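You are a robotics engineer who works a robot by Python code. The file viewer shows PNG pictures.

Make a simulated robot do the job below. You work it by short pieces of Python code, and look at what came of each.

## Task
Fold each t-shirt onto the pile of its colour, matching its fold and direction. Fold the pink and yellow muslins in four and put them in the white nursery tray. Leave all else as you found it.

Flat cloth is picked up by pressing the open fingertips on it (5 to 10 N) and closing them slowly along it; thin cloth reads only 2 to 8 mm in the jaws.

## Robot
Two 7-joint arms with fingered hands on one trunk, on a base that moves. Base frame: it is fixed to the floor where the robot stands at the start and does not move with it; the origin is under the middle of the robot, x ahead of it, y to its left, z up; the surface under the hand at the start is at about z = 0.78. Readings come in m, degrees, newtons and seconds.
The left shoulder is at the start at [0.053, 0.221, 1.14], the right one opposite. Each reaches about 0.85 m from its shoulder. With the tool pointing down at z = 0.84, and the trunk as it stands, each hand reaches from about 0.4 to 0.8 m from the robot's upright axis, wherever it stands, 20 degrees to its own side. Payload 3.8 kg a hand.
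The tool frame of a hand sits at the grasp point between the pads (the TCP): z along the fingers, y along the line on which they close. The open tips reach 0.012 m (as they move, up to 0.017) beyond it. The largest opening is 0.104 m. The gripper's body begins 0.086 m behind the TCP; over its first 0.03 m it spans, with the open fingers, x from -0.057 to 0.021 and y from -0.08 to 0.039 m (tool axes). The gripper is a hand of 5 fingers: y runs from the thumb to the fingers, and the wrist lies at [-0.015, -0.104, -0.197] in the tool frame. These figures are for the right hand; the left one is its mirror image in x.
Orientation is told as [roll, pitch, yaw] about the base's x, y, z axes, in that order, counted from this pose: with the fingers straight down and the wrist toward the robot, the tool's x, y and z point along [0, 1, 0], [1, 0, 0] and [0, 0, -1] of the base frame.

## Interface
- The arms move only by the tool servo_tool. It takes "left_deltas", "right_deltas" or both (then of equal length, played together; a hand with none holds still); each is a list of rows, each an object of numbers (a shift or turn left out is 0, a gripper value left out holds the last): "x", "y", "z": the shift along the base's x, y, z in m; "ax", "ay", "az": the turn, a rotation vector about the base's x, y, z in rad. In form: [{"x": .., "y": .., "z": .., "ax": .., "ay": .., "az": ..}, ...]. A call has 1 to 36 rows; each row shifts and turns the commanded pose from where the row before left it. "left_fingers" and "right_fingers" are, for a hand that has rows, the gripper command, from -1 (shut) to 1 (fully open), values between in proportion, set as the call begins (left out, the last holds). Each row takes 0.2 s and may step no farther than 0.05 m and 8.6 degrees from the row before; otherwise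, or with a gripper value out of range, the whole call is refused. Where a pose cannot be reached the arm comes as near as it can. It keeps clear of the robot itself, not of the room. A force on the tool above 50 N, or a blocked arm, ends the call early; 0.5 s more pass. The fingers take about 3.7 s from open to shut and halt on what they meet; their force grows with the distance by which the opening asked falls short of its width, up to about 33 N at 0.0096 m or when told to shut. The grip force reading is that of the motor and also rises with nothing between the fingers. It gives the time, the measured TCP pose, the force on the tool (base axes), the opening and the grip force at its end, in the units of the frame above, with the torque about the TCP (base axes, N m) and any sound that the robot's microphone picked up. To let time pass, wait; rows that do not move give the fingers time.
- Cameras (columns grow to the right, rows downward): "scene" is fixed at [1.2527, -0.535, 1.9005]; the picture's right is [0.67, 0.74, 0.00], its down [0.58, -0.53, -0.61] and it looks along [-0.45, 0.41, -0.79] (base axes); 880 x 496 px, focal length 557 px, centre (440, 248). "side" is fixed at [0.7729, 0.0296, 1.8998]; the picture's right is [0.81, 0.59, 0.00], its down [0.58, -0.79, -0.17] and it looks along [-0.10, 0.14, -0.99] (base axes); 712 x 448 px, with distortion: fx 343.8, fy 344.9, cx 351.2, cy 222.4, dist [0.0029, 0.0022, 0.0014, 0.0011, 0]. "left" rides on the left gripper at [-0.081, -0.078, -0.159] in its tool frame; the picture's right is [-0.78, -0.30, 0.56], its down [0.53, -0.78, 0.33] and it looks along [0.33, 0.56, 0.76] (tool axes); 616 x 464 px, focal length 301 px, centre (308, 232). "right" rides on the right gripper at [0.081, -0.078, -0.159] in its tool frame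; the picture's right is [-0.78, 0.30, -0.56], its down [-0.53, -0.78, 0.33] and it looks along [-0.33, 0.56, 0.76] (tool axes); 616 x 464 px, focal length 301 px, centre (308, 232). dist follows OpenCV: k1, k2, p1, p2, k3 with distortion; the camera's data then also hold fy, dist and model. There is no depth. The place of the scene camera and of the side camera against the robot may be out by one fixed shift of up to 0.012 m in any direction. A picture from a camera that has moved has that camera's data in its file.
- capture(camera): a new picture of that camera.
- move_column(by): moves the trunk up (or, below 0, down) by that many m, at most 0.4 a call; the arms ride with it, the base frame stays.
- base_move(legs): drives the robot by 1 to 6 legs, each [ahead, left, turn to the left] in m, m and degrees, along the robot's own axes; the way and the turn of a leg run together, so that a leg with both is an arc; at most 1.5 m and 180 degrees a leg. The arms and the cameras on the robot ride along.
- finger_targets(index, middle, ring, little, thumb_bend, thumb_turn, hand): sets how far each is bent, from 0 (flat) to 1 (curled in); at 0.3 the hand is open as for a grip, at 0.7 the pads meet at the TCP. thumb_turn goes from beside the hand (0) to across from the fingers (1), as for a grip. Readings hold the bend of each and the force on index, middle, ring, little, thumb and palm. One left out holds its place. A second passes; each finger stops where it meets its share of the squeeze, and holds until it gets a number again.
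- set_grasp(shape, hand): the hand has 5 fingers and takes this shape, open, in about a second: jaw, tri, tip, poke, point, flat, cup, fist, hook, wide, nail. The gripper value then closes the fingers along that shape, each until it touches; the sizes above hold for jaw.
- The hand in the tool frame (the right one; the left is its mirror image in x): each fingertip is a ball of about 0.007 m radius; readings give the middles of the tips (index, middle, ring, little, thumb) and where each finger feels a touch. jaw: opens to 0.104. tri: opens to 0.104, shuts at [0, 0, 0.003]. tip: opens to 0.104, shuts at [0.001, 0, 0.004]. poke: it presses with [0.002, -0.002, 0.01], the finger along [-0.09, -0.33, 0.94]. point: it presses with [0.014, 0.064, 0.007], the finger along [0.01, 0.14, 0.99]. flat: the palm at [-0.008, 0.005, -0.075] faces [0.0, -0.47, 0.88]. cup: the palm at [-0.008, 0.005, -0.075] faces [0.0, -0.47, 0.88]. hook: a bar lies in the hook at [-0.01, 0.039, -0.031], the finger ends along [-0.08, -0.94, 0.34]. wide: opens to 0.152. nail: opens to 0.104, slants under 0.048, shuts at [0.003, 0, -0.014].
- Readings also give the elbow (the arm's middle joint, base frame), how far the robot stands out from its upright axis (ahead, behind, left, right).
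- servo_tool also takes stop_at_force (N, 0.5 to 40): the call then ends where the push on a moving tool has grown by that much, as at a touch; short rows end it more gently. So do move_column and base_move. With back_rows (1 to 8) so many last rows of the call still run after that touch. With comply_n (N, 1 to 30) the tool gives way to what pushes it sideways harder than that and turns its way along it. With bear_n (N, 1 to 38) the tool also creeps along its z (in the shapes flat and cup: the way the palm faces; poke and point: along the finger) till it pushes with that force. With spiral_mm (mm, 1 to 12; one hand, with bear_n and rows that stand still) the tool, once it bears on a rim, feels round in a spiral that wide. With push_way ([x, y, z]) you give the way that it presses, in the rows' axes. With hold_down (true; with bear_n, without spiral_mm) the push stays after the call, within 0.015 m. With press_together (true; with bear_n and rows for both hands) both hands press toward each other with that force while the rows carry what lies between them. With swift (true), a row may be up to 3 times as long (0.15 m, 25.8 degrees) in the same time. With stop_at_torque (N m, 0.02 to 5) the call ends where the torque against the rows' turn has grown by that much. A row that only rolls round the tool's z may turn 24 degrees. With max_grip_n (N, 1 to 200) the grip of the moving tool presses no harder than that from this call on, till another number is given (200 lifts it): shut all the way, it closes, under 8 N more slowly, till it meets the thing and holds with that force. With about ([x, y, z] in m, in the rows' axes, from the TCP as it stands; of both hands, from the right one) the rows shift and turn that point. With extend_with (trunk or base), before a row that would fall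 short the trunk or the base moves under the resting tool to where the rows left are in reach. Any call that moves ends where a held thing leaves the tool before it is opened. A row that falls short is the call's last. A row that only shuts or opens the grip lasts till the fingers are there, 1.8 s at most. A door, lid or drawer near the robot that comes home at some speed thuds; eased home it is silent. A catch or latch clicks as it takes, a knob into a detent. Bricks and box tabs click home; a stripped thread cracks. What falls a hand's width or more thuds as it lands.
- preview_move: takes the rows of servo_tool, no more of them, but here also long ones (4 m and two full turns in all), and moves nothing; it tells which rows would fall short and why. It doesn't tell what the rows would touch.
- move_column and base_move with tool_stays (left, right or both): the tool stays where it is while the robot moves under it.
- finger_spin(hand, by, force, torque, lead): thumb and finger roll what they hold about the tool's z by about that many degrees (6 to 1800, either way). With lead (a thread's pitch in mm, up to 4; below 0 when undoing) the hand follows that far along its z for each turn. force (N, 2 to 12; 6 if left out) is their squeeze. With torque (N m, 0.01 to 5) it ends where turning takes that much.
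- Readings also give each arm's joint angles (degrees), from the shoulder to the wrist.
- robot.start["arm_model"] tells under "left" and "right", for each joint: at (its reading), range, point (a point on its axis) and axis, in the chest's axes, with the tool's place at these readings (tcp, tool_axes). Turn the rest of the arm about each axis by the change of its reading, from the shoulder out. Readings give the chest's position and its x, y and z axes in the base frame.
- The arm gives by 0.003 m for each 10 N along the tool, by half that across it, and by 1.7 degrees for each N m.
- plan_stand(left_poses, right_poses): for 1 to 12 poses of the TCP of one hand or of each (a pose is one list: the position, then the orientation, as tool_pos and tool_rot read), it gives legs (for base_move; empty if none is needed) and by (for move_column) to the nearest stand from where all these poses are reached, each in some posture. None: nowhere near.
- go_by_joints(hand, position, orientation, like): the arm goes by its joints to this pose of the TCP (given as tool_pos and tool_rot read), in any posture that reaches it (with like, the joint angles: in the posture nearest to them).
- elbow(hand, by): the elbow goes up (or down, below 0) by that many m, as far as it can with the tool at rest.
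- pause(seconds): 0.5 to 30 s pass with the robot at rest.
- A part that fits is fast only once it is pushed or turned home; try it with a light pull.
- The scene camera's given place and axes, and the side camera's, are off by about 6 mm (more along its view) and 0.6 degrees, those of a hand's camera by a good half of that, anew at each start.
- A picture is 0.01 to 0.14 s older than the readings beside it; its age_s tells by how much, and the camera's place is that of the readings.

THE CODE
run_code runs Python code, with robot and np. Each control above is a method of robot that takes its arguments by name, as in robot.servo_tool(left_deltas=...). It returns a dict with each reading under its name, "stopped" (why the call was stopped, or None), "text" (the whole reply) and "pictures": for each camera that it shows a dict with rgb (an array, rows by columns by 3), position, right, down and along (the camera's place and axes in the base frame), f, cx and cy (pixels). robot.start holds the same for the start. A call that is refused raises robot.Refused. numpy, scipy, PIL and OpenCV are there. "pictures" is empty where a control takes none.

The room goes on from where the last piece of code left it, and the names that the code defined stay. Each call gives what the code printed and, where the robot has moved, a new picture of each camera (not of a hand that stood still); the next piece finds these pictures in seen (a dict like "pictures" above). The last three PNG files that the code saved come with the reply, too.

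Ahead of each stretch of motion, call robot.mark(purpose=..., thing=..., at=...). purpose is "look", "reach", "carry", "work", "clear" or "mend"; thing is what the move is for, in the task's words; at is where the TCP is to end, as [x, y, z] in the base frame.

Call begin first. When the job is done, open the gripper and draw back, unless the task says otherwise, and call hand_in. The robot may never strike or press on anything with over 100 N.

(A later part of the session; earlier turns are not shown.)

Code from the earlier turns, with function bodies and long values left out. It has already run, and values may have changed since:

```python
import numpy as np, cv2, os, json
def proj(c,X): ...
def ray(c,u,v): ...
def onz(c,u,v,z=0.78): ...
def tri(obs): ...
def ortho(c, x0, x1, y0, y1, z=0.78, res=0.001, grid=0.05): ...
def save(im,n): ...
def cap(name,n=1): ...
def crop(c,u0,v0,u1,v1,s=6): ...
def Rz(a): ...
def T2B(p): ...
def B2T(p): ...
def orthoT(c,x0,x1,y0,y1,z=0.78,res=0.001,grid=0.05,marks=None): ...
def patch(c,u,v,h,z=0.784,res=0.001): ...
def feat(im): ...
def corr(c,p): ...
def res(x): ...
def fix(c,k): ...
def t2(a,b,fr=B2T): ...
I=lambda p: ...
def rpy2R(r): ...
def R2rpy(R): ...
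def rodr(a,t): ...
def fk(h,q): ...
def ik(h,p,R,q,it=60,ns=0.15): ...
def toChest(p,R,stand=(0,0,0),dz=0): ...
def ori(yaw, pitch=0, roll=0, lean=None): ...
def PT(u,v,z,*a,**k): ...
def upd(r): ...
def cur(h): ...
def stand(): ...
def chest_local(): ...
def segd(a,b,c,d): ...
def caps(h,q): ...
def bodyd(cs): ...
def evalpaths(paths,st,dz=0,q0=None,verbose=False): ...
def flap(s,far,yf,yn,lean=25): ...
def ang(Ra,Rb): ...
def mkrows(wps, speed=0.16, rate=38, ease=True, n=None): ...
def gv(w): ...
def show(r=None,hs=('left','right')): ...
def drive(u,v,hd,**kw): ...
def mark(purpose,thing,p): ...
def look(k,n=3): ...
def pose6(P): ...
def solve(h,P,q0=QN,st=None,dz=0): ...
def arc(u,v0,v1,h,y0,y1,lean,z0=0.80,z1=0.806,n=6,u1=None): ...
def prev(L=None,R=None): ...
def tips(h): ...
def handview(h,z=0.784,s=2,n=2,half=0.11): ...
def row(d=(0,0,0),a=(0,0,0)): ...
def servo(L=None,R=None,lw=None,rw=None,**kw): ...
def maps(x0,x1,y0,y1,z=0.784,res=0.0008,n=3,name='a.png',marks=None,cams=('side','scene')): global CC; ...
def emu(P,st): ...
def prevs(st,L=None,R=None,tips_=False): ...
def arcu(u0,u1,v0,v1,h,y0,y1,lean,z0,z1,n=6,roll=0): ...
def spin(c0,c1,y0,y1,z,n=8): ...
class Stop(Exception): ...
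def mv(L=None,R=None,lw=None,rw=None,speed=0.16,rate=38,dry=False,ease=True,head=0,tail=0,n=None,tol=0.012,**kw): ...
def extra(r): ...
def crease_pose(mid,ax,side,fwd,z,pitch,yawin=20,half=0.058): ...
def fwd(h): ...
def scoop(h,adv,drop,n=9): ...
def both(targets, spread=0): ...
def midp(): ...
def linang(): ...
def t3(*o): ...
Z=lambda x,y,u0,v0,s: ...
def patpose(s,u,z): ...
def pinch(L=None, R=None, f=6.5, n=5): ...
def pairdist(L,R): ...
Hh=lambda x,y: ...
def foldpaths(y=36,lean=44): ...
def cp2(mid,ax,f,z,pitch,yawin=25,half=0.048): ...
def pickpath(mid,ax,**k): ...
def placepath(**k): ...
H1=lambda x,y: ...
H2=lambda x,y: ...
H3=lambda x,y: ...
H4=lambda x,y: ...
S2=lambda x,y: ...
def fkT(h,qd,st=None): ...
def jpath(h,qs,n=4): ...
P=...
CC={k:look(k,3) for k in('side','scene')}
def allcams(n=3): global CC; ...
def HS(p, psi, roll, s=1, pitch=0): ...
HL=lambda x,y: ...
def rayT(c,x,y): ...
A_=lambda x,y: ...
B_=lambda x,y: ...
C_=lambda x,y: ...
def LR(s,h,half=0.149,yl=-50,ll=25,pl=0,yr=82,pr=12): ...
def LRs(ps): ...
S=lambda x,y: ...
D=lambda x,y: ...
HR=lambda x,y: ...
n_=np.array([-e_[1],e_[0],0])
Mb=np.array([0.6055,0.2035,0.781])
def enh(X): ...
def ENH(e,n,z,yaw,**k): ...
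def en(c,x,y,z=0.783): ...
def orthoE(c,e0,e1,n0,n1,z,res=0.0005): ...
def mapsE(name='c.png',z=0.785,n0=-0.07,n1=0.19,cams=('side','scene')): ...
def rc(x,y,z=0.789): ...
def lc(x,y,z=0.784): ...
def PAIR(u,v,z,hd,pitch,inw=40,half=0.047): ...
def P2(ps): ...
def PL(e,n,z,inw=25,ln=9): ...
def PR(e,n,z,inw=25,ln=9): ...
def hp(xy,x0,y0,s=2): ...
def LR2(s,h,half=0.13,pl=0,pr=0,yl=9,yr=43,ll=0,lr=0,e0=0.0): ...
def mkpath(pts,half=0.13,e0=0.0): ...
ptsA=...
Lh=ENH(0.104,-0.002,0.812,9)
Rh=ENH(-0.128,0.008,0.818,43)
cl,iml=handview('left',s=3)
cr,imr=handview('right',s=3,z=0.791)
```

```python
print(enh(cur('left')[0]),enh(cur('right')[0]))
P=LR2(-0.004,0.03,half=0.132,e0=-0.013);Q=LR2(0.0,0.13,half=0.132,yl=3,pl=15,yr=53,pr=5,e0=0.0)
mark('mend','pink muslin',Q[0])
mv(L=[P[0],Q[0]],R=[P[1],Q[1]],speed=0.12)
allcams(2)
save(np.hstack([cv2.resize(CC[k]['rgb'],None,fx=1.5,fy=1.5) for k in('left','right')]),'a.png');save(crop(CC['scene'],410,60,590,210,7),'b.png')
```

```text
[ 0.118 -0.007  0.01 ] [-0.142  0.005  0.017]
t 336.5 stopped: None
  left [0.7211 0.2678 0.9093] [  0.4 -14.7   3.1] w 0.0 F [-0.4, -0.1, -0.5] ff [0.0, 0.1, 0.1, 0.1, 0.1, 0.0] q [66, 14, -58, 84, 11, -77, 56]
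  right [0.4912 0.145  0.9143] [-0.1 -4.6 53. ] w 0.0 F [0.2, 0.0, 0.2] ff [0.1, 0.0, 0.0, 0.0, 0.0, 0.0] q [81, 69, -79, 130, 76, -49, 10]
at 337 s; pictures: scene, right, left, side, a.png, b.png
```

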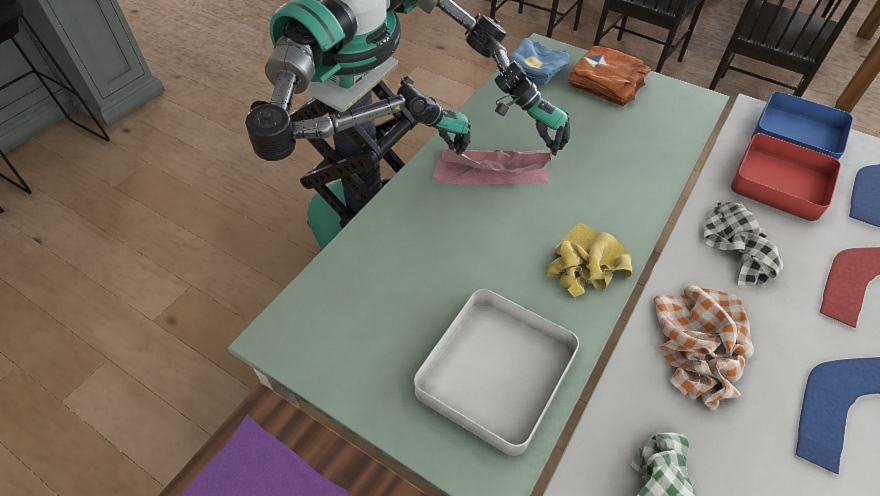

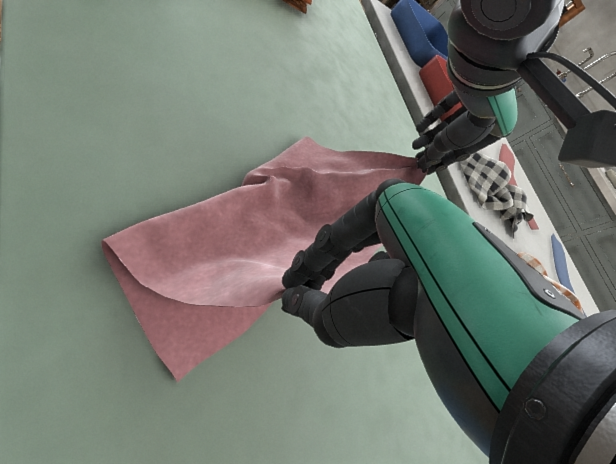

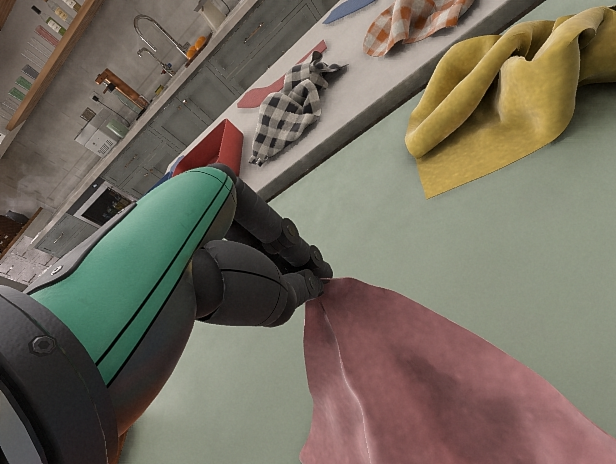

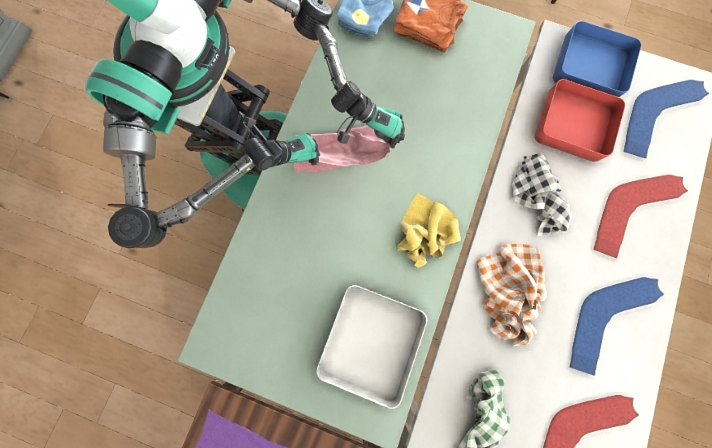

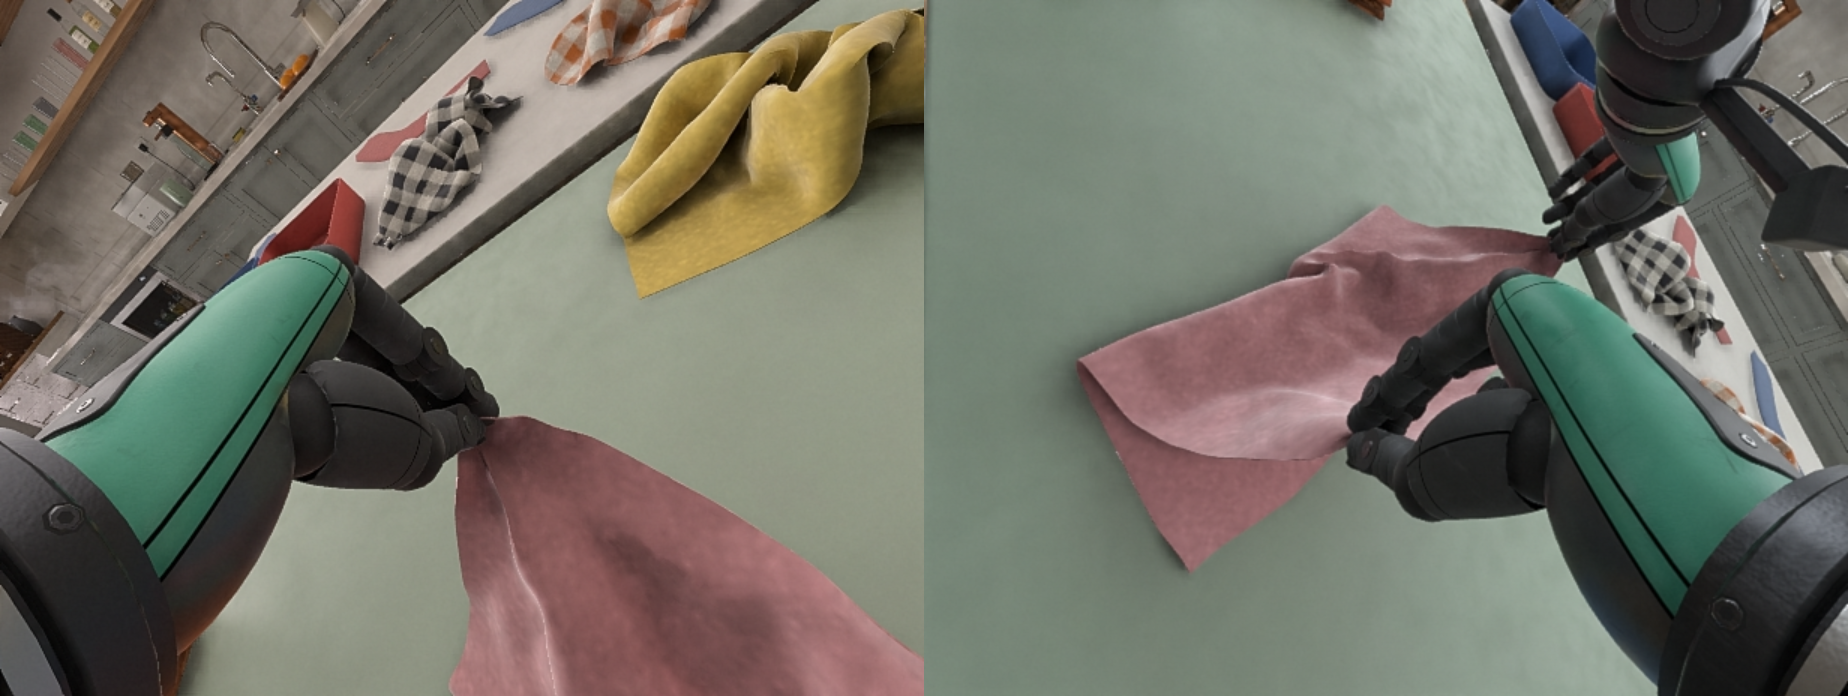

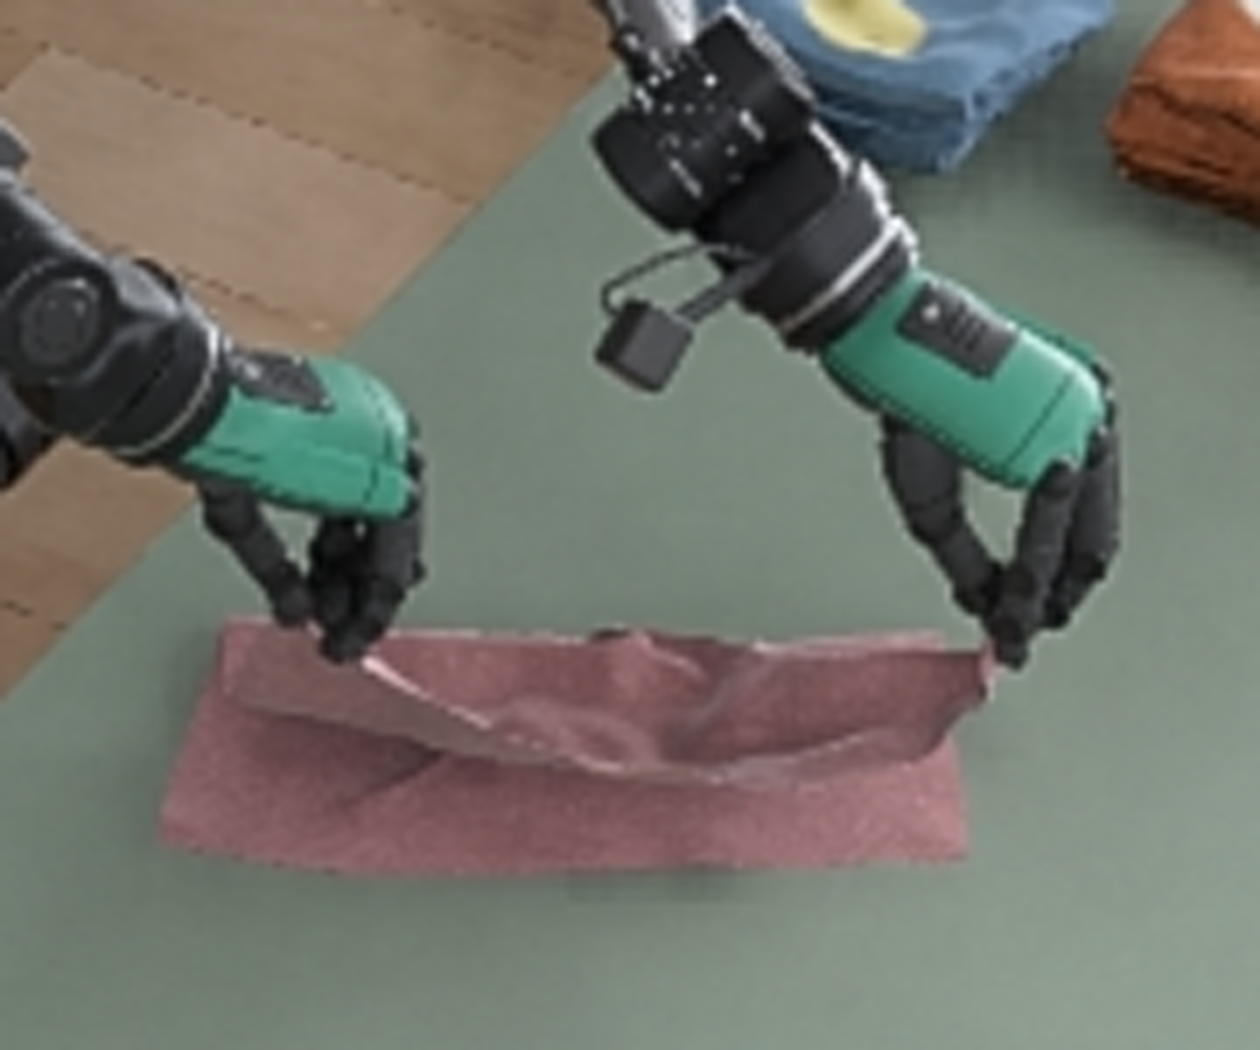

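```python
ps=[LR2(-0.015,0.24,half=0.138,yl=-2,pl=28,yr=62,pr=10,e0=0.008),LR2(-0.055,0.338,half=0.141,yl=-2,pl=38,yr=65,pr=15,e0=0.012)]
print(evalpaths(P2(ps),stand()))
mark('mend','pink muslin',ps[-1][0])
L,R=LRs(ps);mv(L=L,R=R,speed=0.13,tail=2)
allcams(3)
save(np.hstack([cv2.resize(CC[k]['rgb'],None,fx=1.5,fy=1.5) for k in('left','right')]),'a.png');save(crop(CC['scene'],410,30,620,220,5),'b.png')
```

```text
{'mg': 19, 'er': np.float64(0.0), 'body': np.float64(0.171), 'arms': np.float64(0.03), 'elb': np.float64(1.03)}
t 339.4 stopped: None
  left [0.7657 0.2284 1.1191] [ -0.5 -38.2  -2.1] w 0.0 F [-0.4, 0.6, -1.0] ff [0.0, 0.0, 0.0, 0.0, 0.0, 0.1] q [81, 10, -55, 83, 5, -71, 54]
  right [0.5207 0.0985 1.1243] [  0.2 -14.8  65. ] w 0.0 F [0.1, -0.1, 0.0] ff [0.1, 0.1, 0.0, 0.1, 0.0, 0.0] q [95, 70, -60, 113, 117, -66, -20]
at 341 s; pictures: scene, right, left, side, a.png, b.png
```

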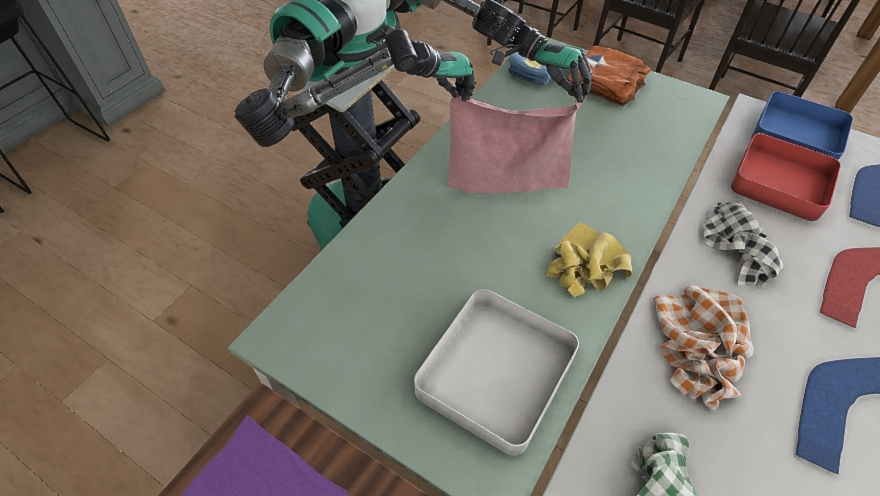

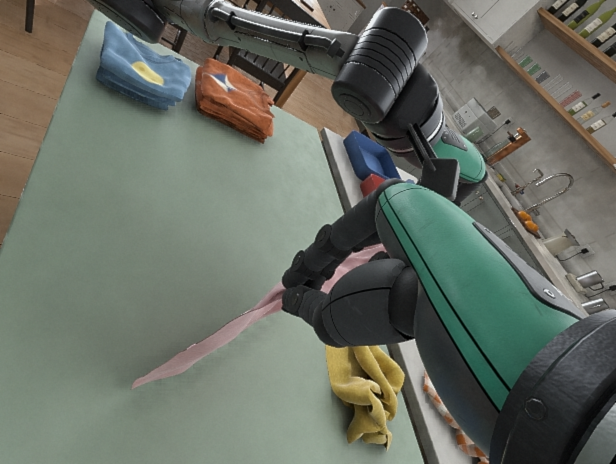

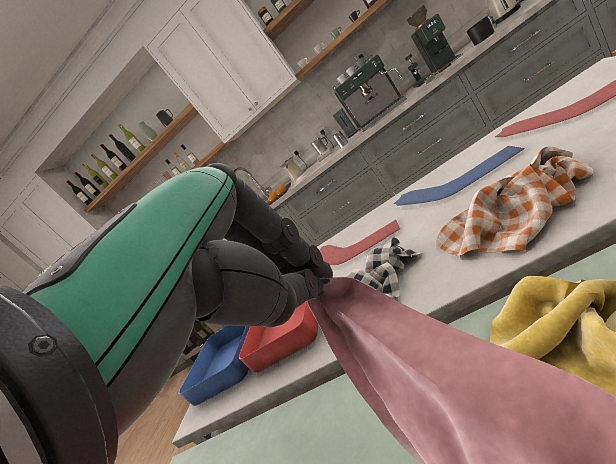

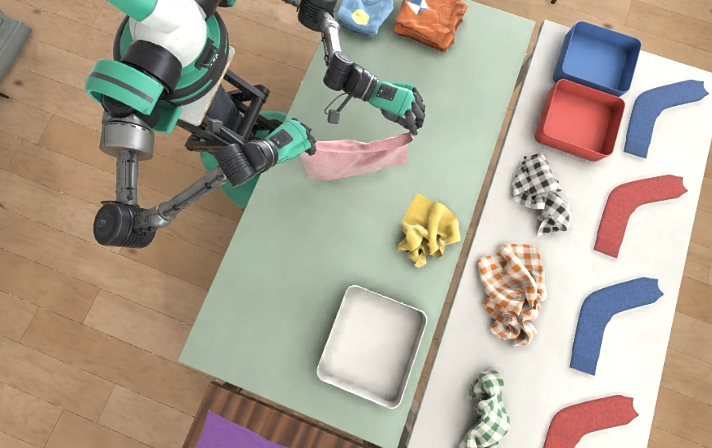

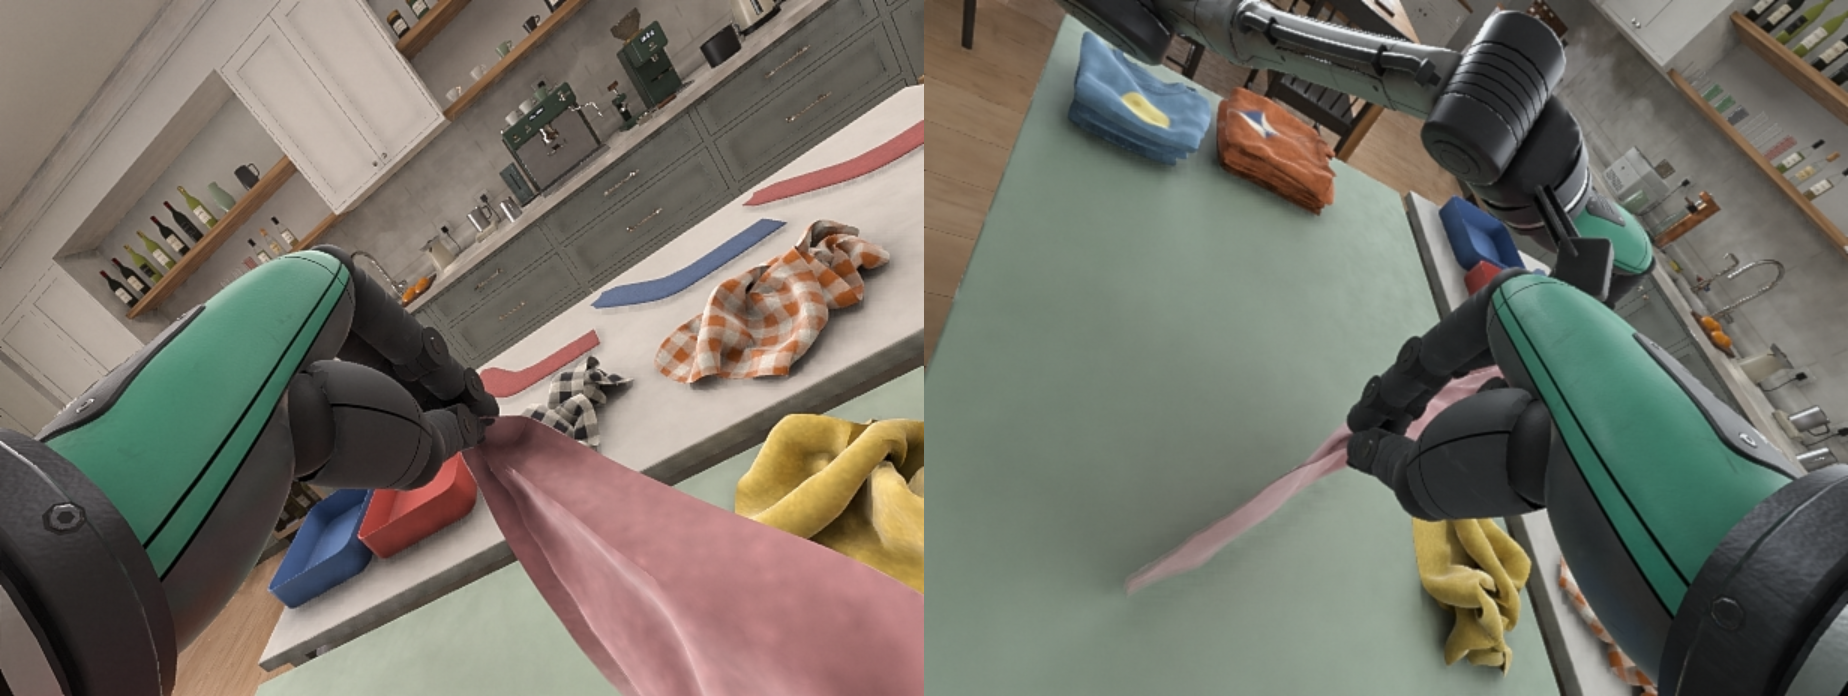

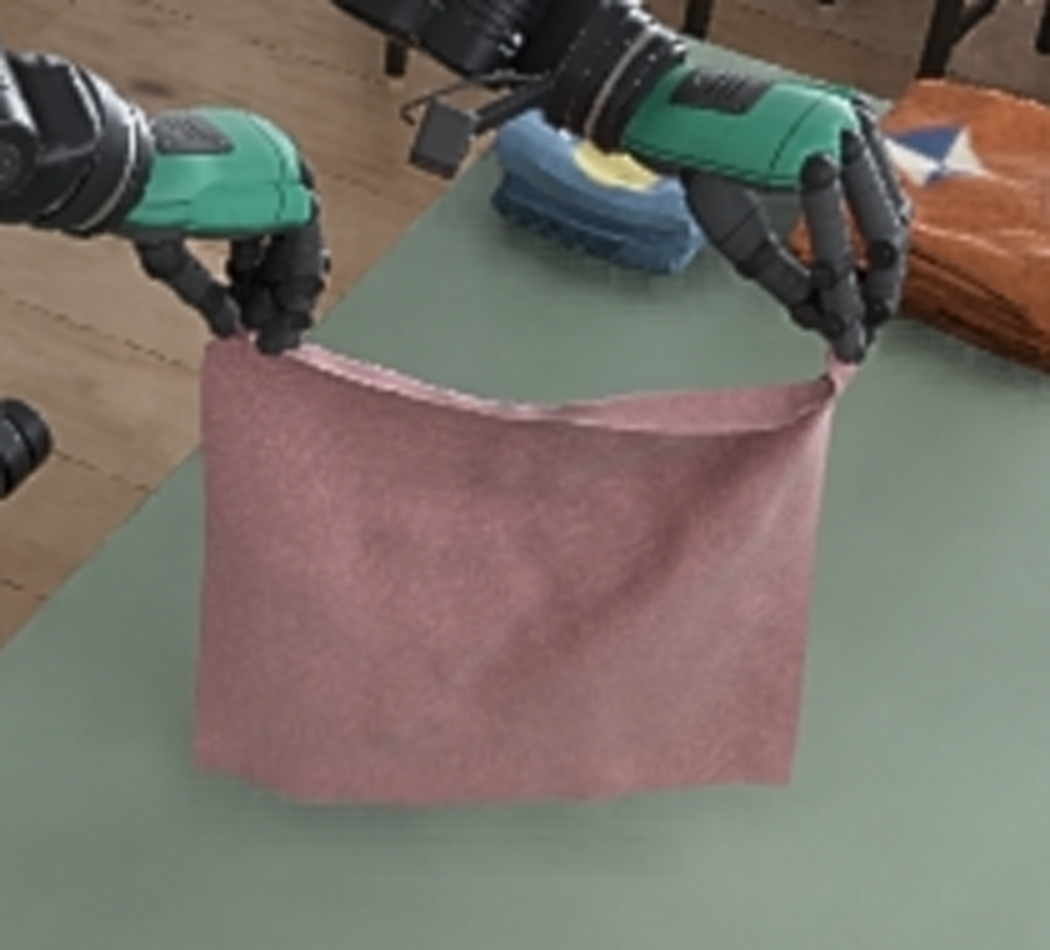

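```python
save(crop(CC['side'],290,120,430,200,9),'a.png')
print(enh(t3((CC['scene'],448.6,183.2),(CC['right'],133,387))))
print(enh(t3((CC['scene'],448.6,183.2),(CC['side'],308,176.5))))
print(enh(t3((CC['scene'],567.6,186.2),(CC['side'],405.5,163))))
print(enh(cur('left')[0]),enh(cur('right')[0]))
def onplane_n(c,x,y,n0):
    p,d=ray(c,x,y);p=B2T(p);d=B2T(d);t=(n0-(p-Mb)@n_)/(d@n_);return enh(p+t*d)
for xy in [(195,768),(790,783),(500,803),(540,410),(210,345),(835,365)]: print(xy,onplane_n(CC['scene'],410+(xy[0]+.5)/5-.5,30+(xy[1]+.5)/5-.5,-0.055))
```

```text
[0.501 0.102 0.806] [[0.9, -0.3], [-1.9, 2.0]]
[-0.14  -0.038  0.025]
[0.499 0.1   0.805] [[-0.0, 0.0], [0.0, 0.0]]
[-0.143 -0.04   0.024]
[0.786 0.256 0.815] [[0.3, -0.0], [-0.2, 0.0]]
[ 0.184 -0.041  0.034]
[ 0.152 -0.055  0.338] [-0.125 -0.051  0.343]
(195, 768) [-0.142 -0.055  0.04 ]
(790, 783) [ 0.179 -0.055  0.047]
(500, 803) [ 0.026 -0.055  0.023]
(540, 410) [ 0.019 -0.055  0.288]
(210, 345) [-0.138 -0.055  0.318]
(835, 365) [ 0.152 -0.055  0.319]
at 341 s; pictures: a.png
```

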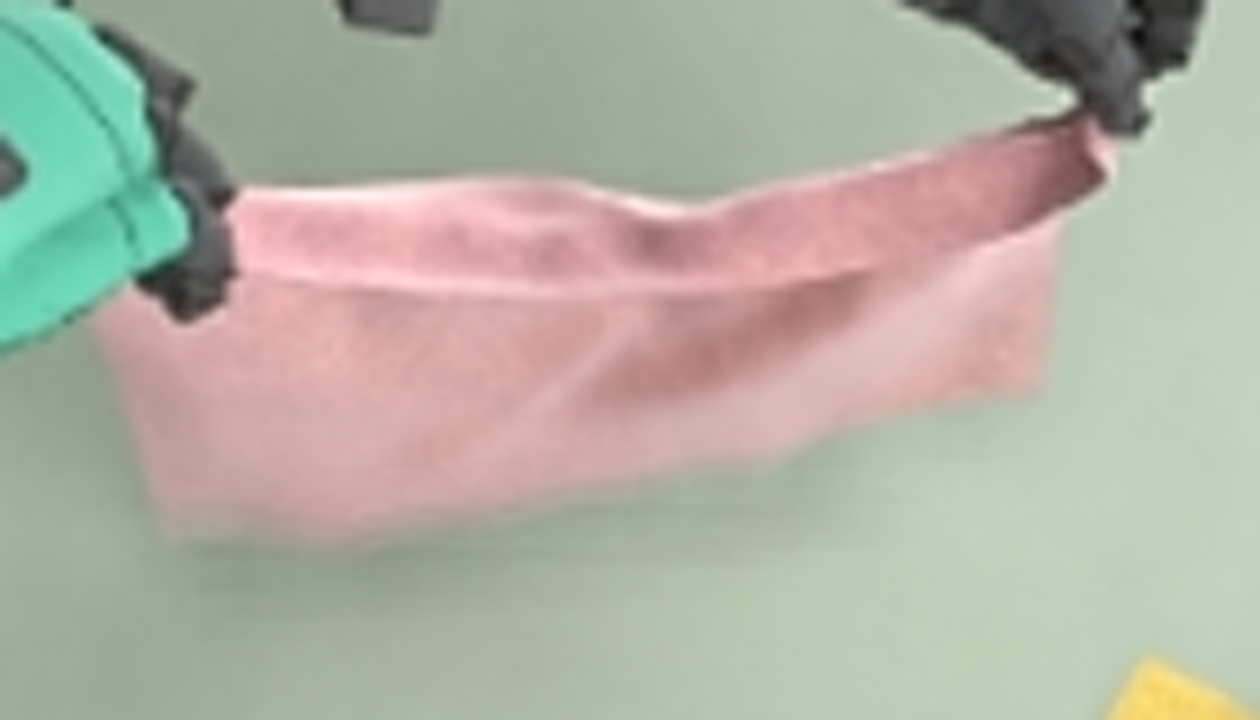

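```python
def lv(p,dl=-0.005,dr=0.003): return (p[0][0]+[0,0,dl],p[0][1]),(p[1][0]+[0,0,dr],p[1][1])
pts=[(-0.012,0.297,-2,36,66,14),(0.05,0.25,-2,30,68,12),(0.125,0.195,-2,22,70,10),(0.20,0.15,-2,14,70,8)]
ps=[lv(p) for p in mkpath(pts,half=0.1445,e0=0.012)]
print(evalpaths(P2(ps),stand()))
mark('mend','pink muslin',ps[-1][0])
L,R=LRs(ps);mv(L=L,R=R,speed=0.10)
allcams(3);mapsE(n0=-0.07,n1=0.24)
save(crop(CC['scene'],410,60,620,220,6),'b.png')
```

```text
{'mg': 10, 'er': np.float64(0.0), 'body': np.float64(0.042), 'arms': np.float64(0.036), 'elb': np.float64(1.02)}
t 344.9 stopped: None
  left [0.6462 0.4555 0.9253] [  0.2 -13.9  -2.2] w 0.0 F [-0.3, 0.4, 0.0] ff [0.0, 0.0, 0.1, 0.0, 0.0, 0.0] q [53, 53, -45, 114, 32, -69, 48]
  right [0.3942 0.3211 0.9403] [ 0.3 -8.3 70.1] w 0.0 F [0.2, 0.1, -0.3] ff [0.0, 0.0, 0.0, 0.0, 0.1, 0.0] q [87, 41, -84, 134, 63, -54, 28]
at 345 s; pictures: scene, right, left, side, c.png, b.png
```

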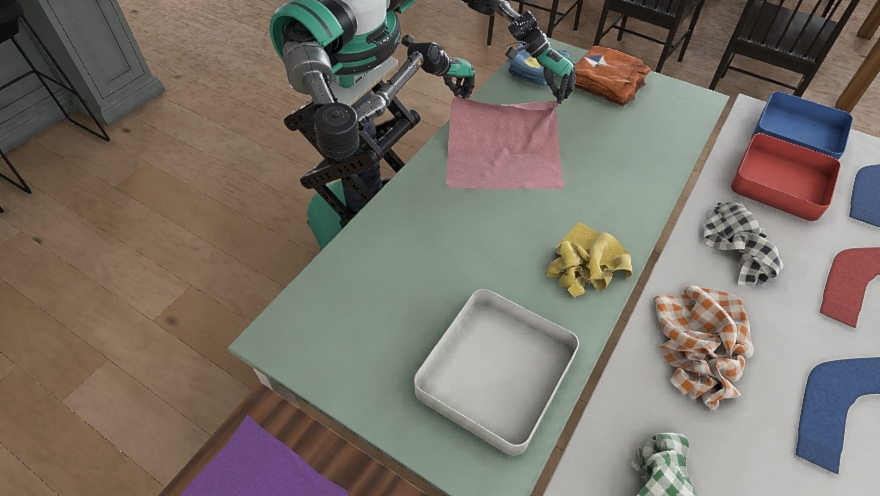

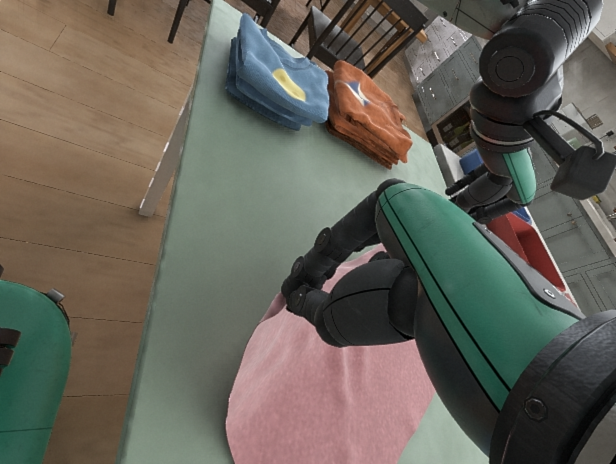

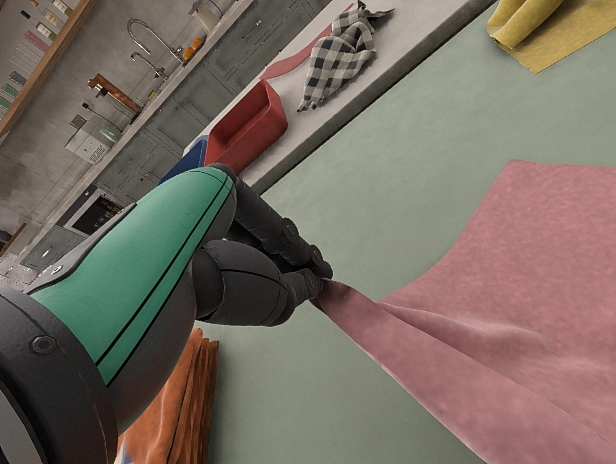

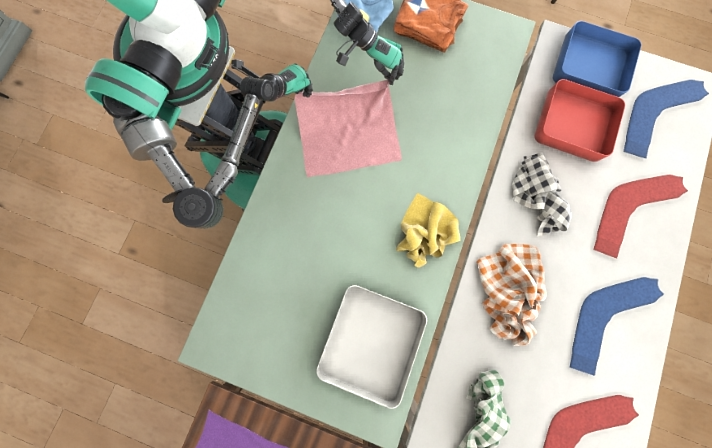

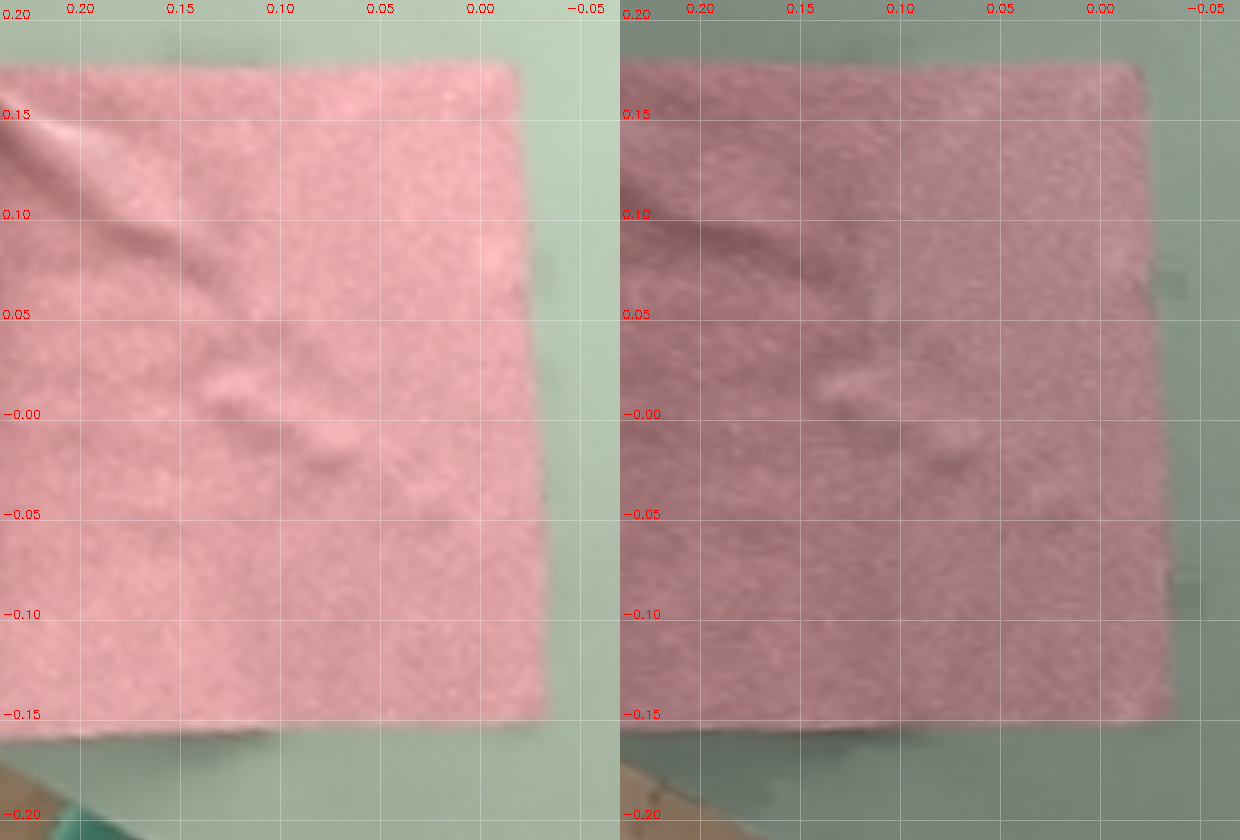

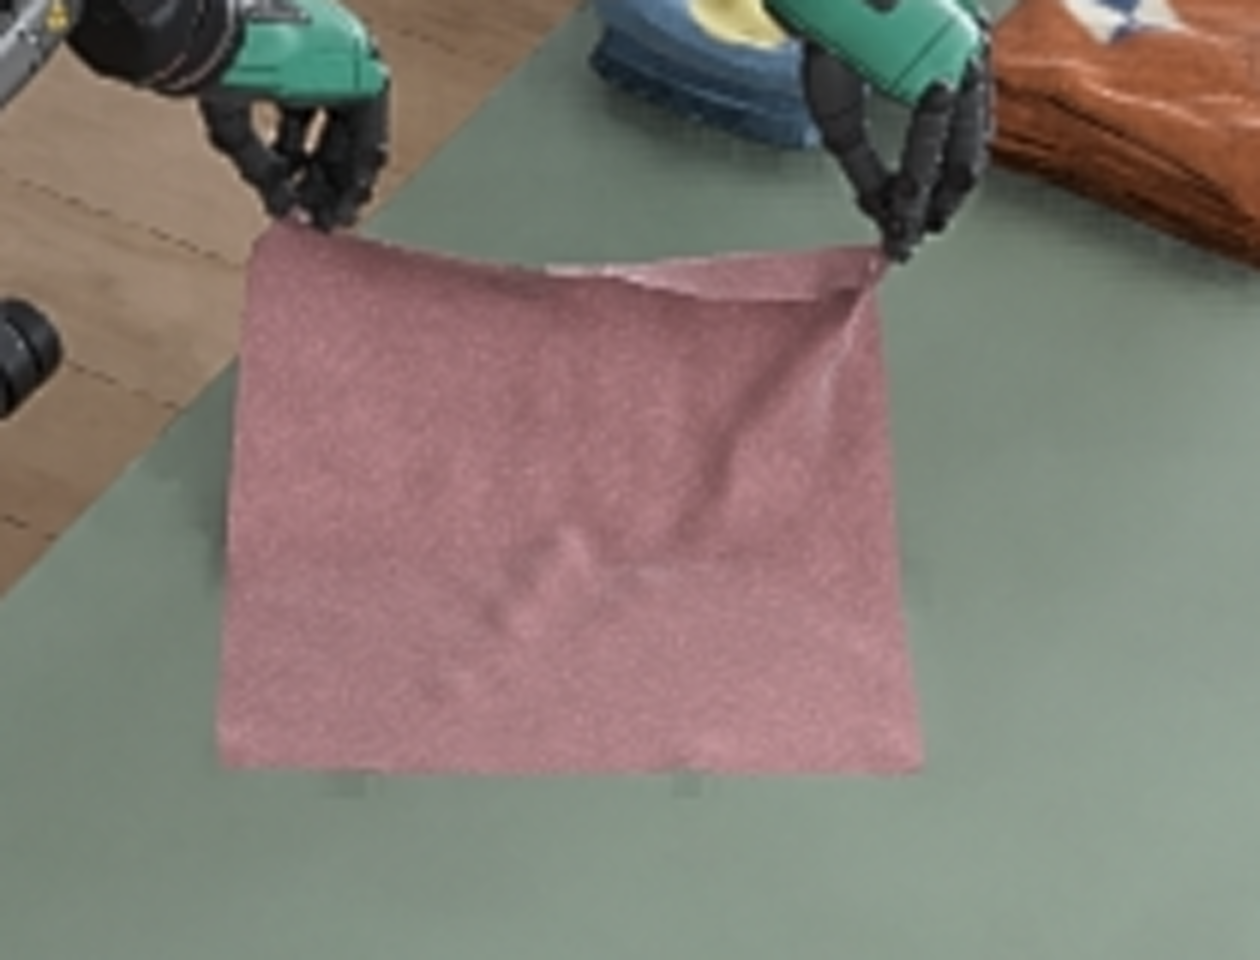

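```python
def LR3(el,nl,er,nr,h,yl,pl,yr,pr): return ENH(el,nl,0.781+h,yl,pitch=pl),ENH(er,nr,0.787+h,yr,pitch=pr)
ps=[LR3(0.155,0.115,-0.130,0.102,0.122,2,10,62,5),LR3(0.155,0.053,-0.130,0.036,0.085,6,5,52,2),LR3(0.155,0.016,-0.130,-0.004,0.046,9,0,44,0)]
print(evalpaths(P2(ps),stand()))
mark('mend','pink muslin',ps[-1][0])
L,R=LRs(ps);mv(L=L,R=R,speed=0.10)
allcams(3);mapsE()
save(np.hstack([cv2.resize(CC[k]['rgb'],None,fx=1.5,fy=1.5) for k in('left','right')]),'a.png');save(crop(CC['scene'],420,100,600,220,7),'b.png')
```

```text
{'mg': 10, 'er': np.float64(0.0), 'body': np.float64(0.096), 'arms': np.float64(0.09), 'elb': np.float64(1.0)}
t 348.4 stopped: None
  left [0.7345 0.2918 0.8275] [ 0.  -0.5  9. ] w 0.0 F [0.0, 0.0, 0.3] ff [0.1, 0.1, 0.0, 0.0, 0.1, 0.0] q [67, 9, -57, 64, 20, -74, 54]
  right [0.4939 0.1369 0.8321] [-0.2  0.1 43.8] w 0.0 F [0.4, 0.2, 0.1] ff [0.0, 0.0, 0.1, 0.0, 0.0, 0.1] q [78, 65, -89, 126, 57, -47, 26]
at 349 s; pictures: scene, right, left, side, c.png, a.png, b.png
```

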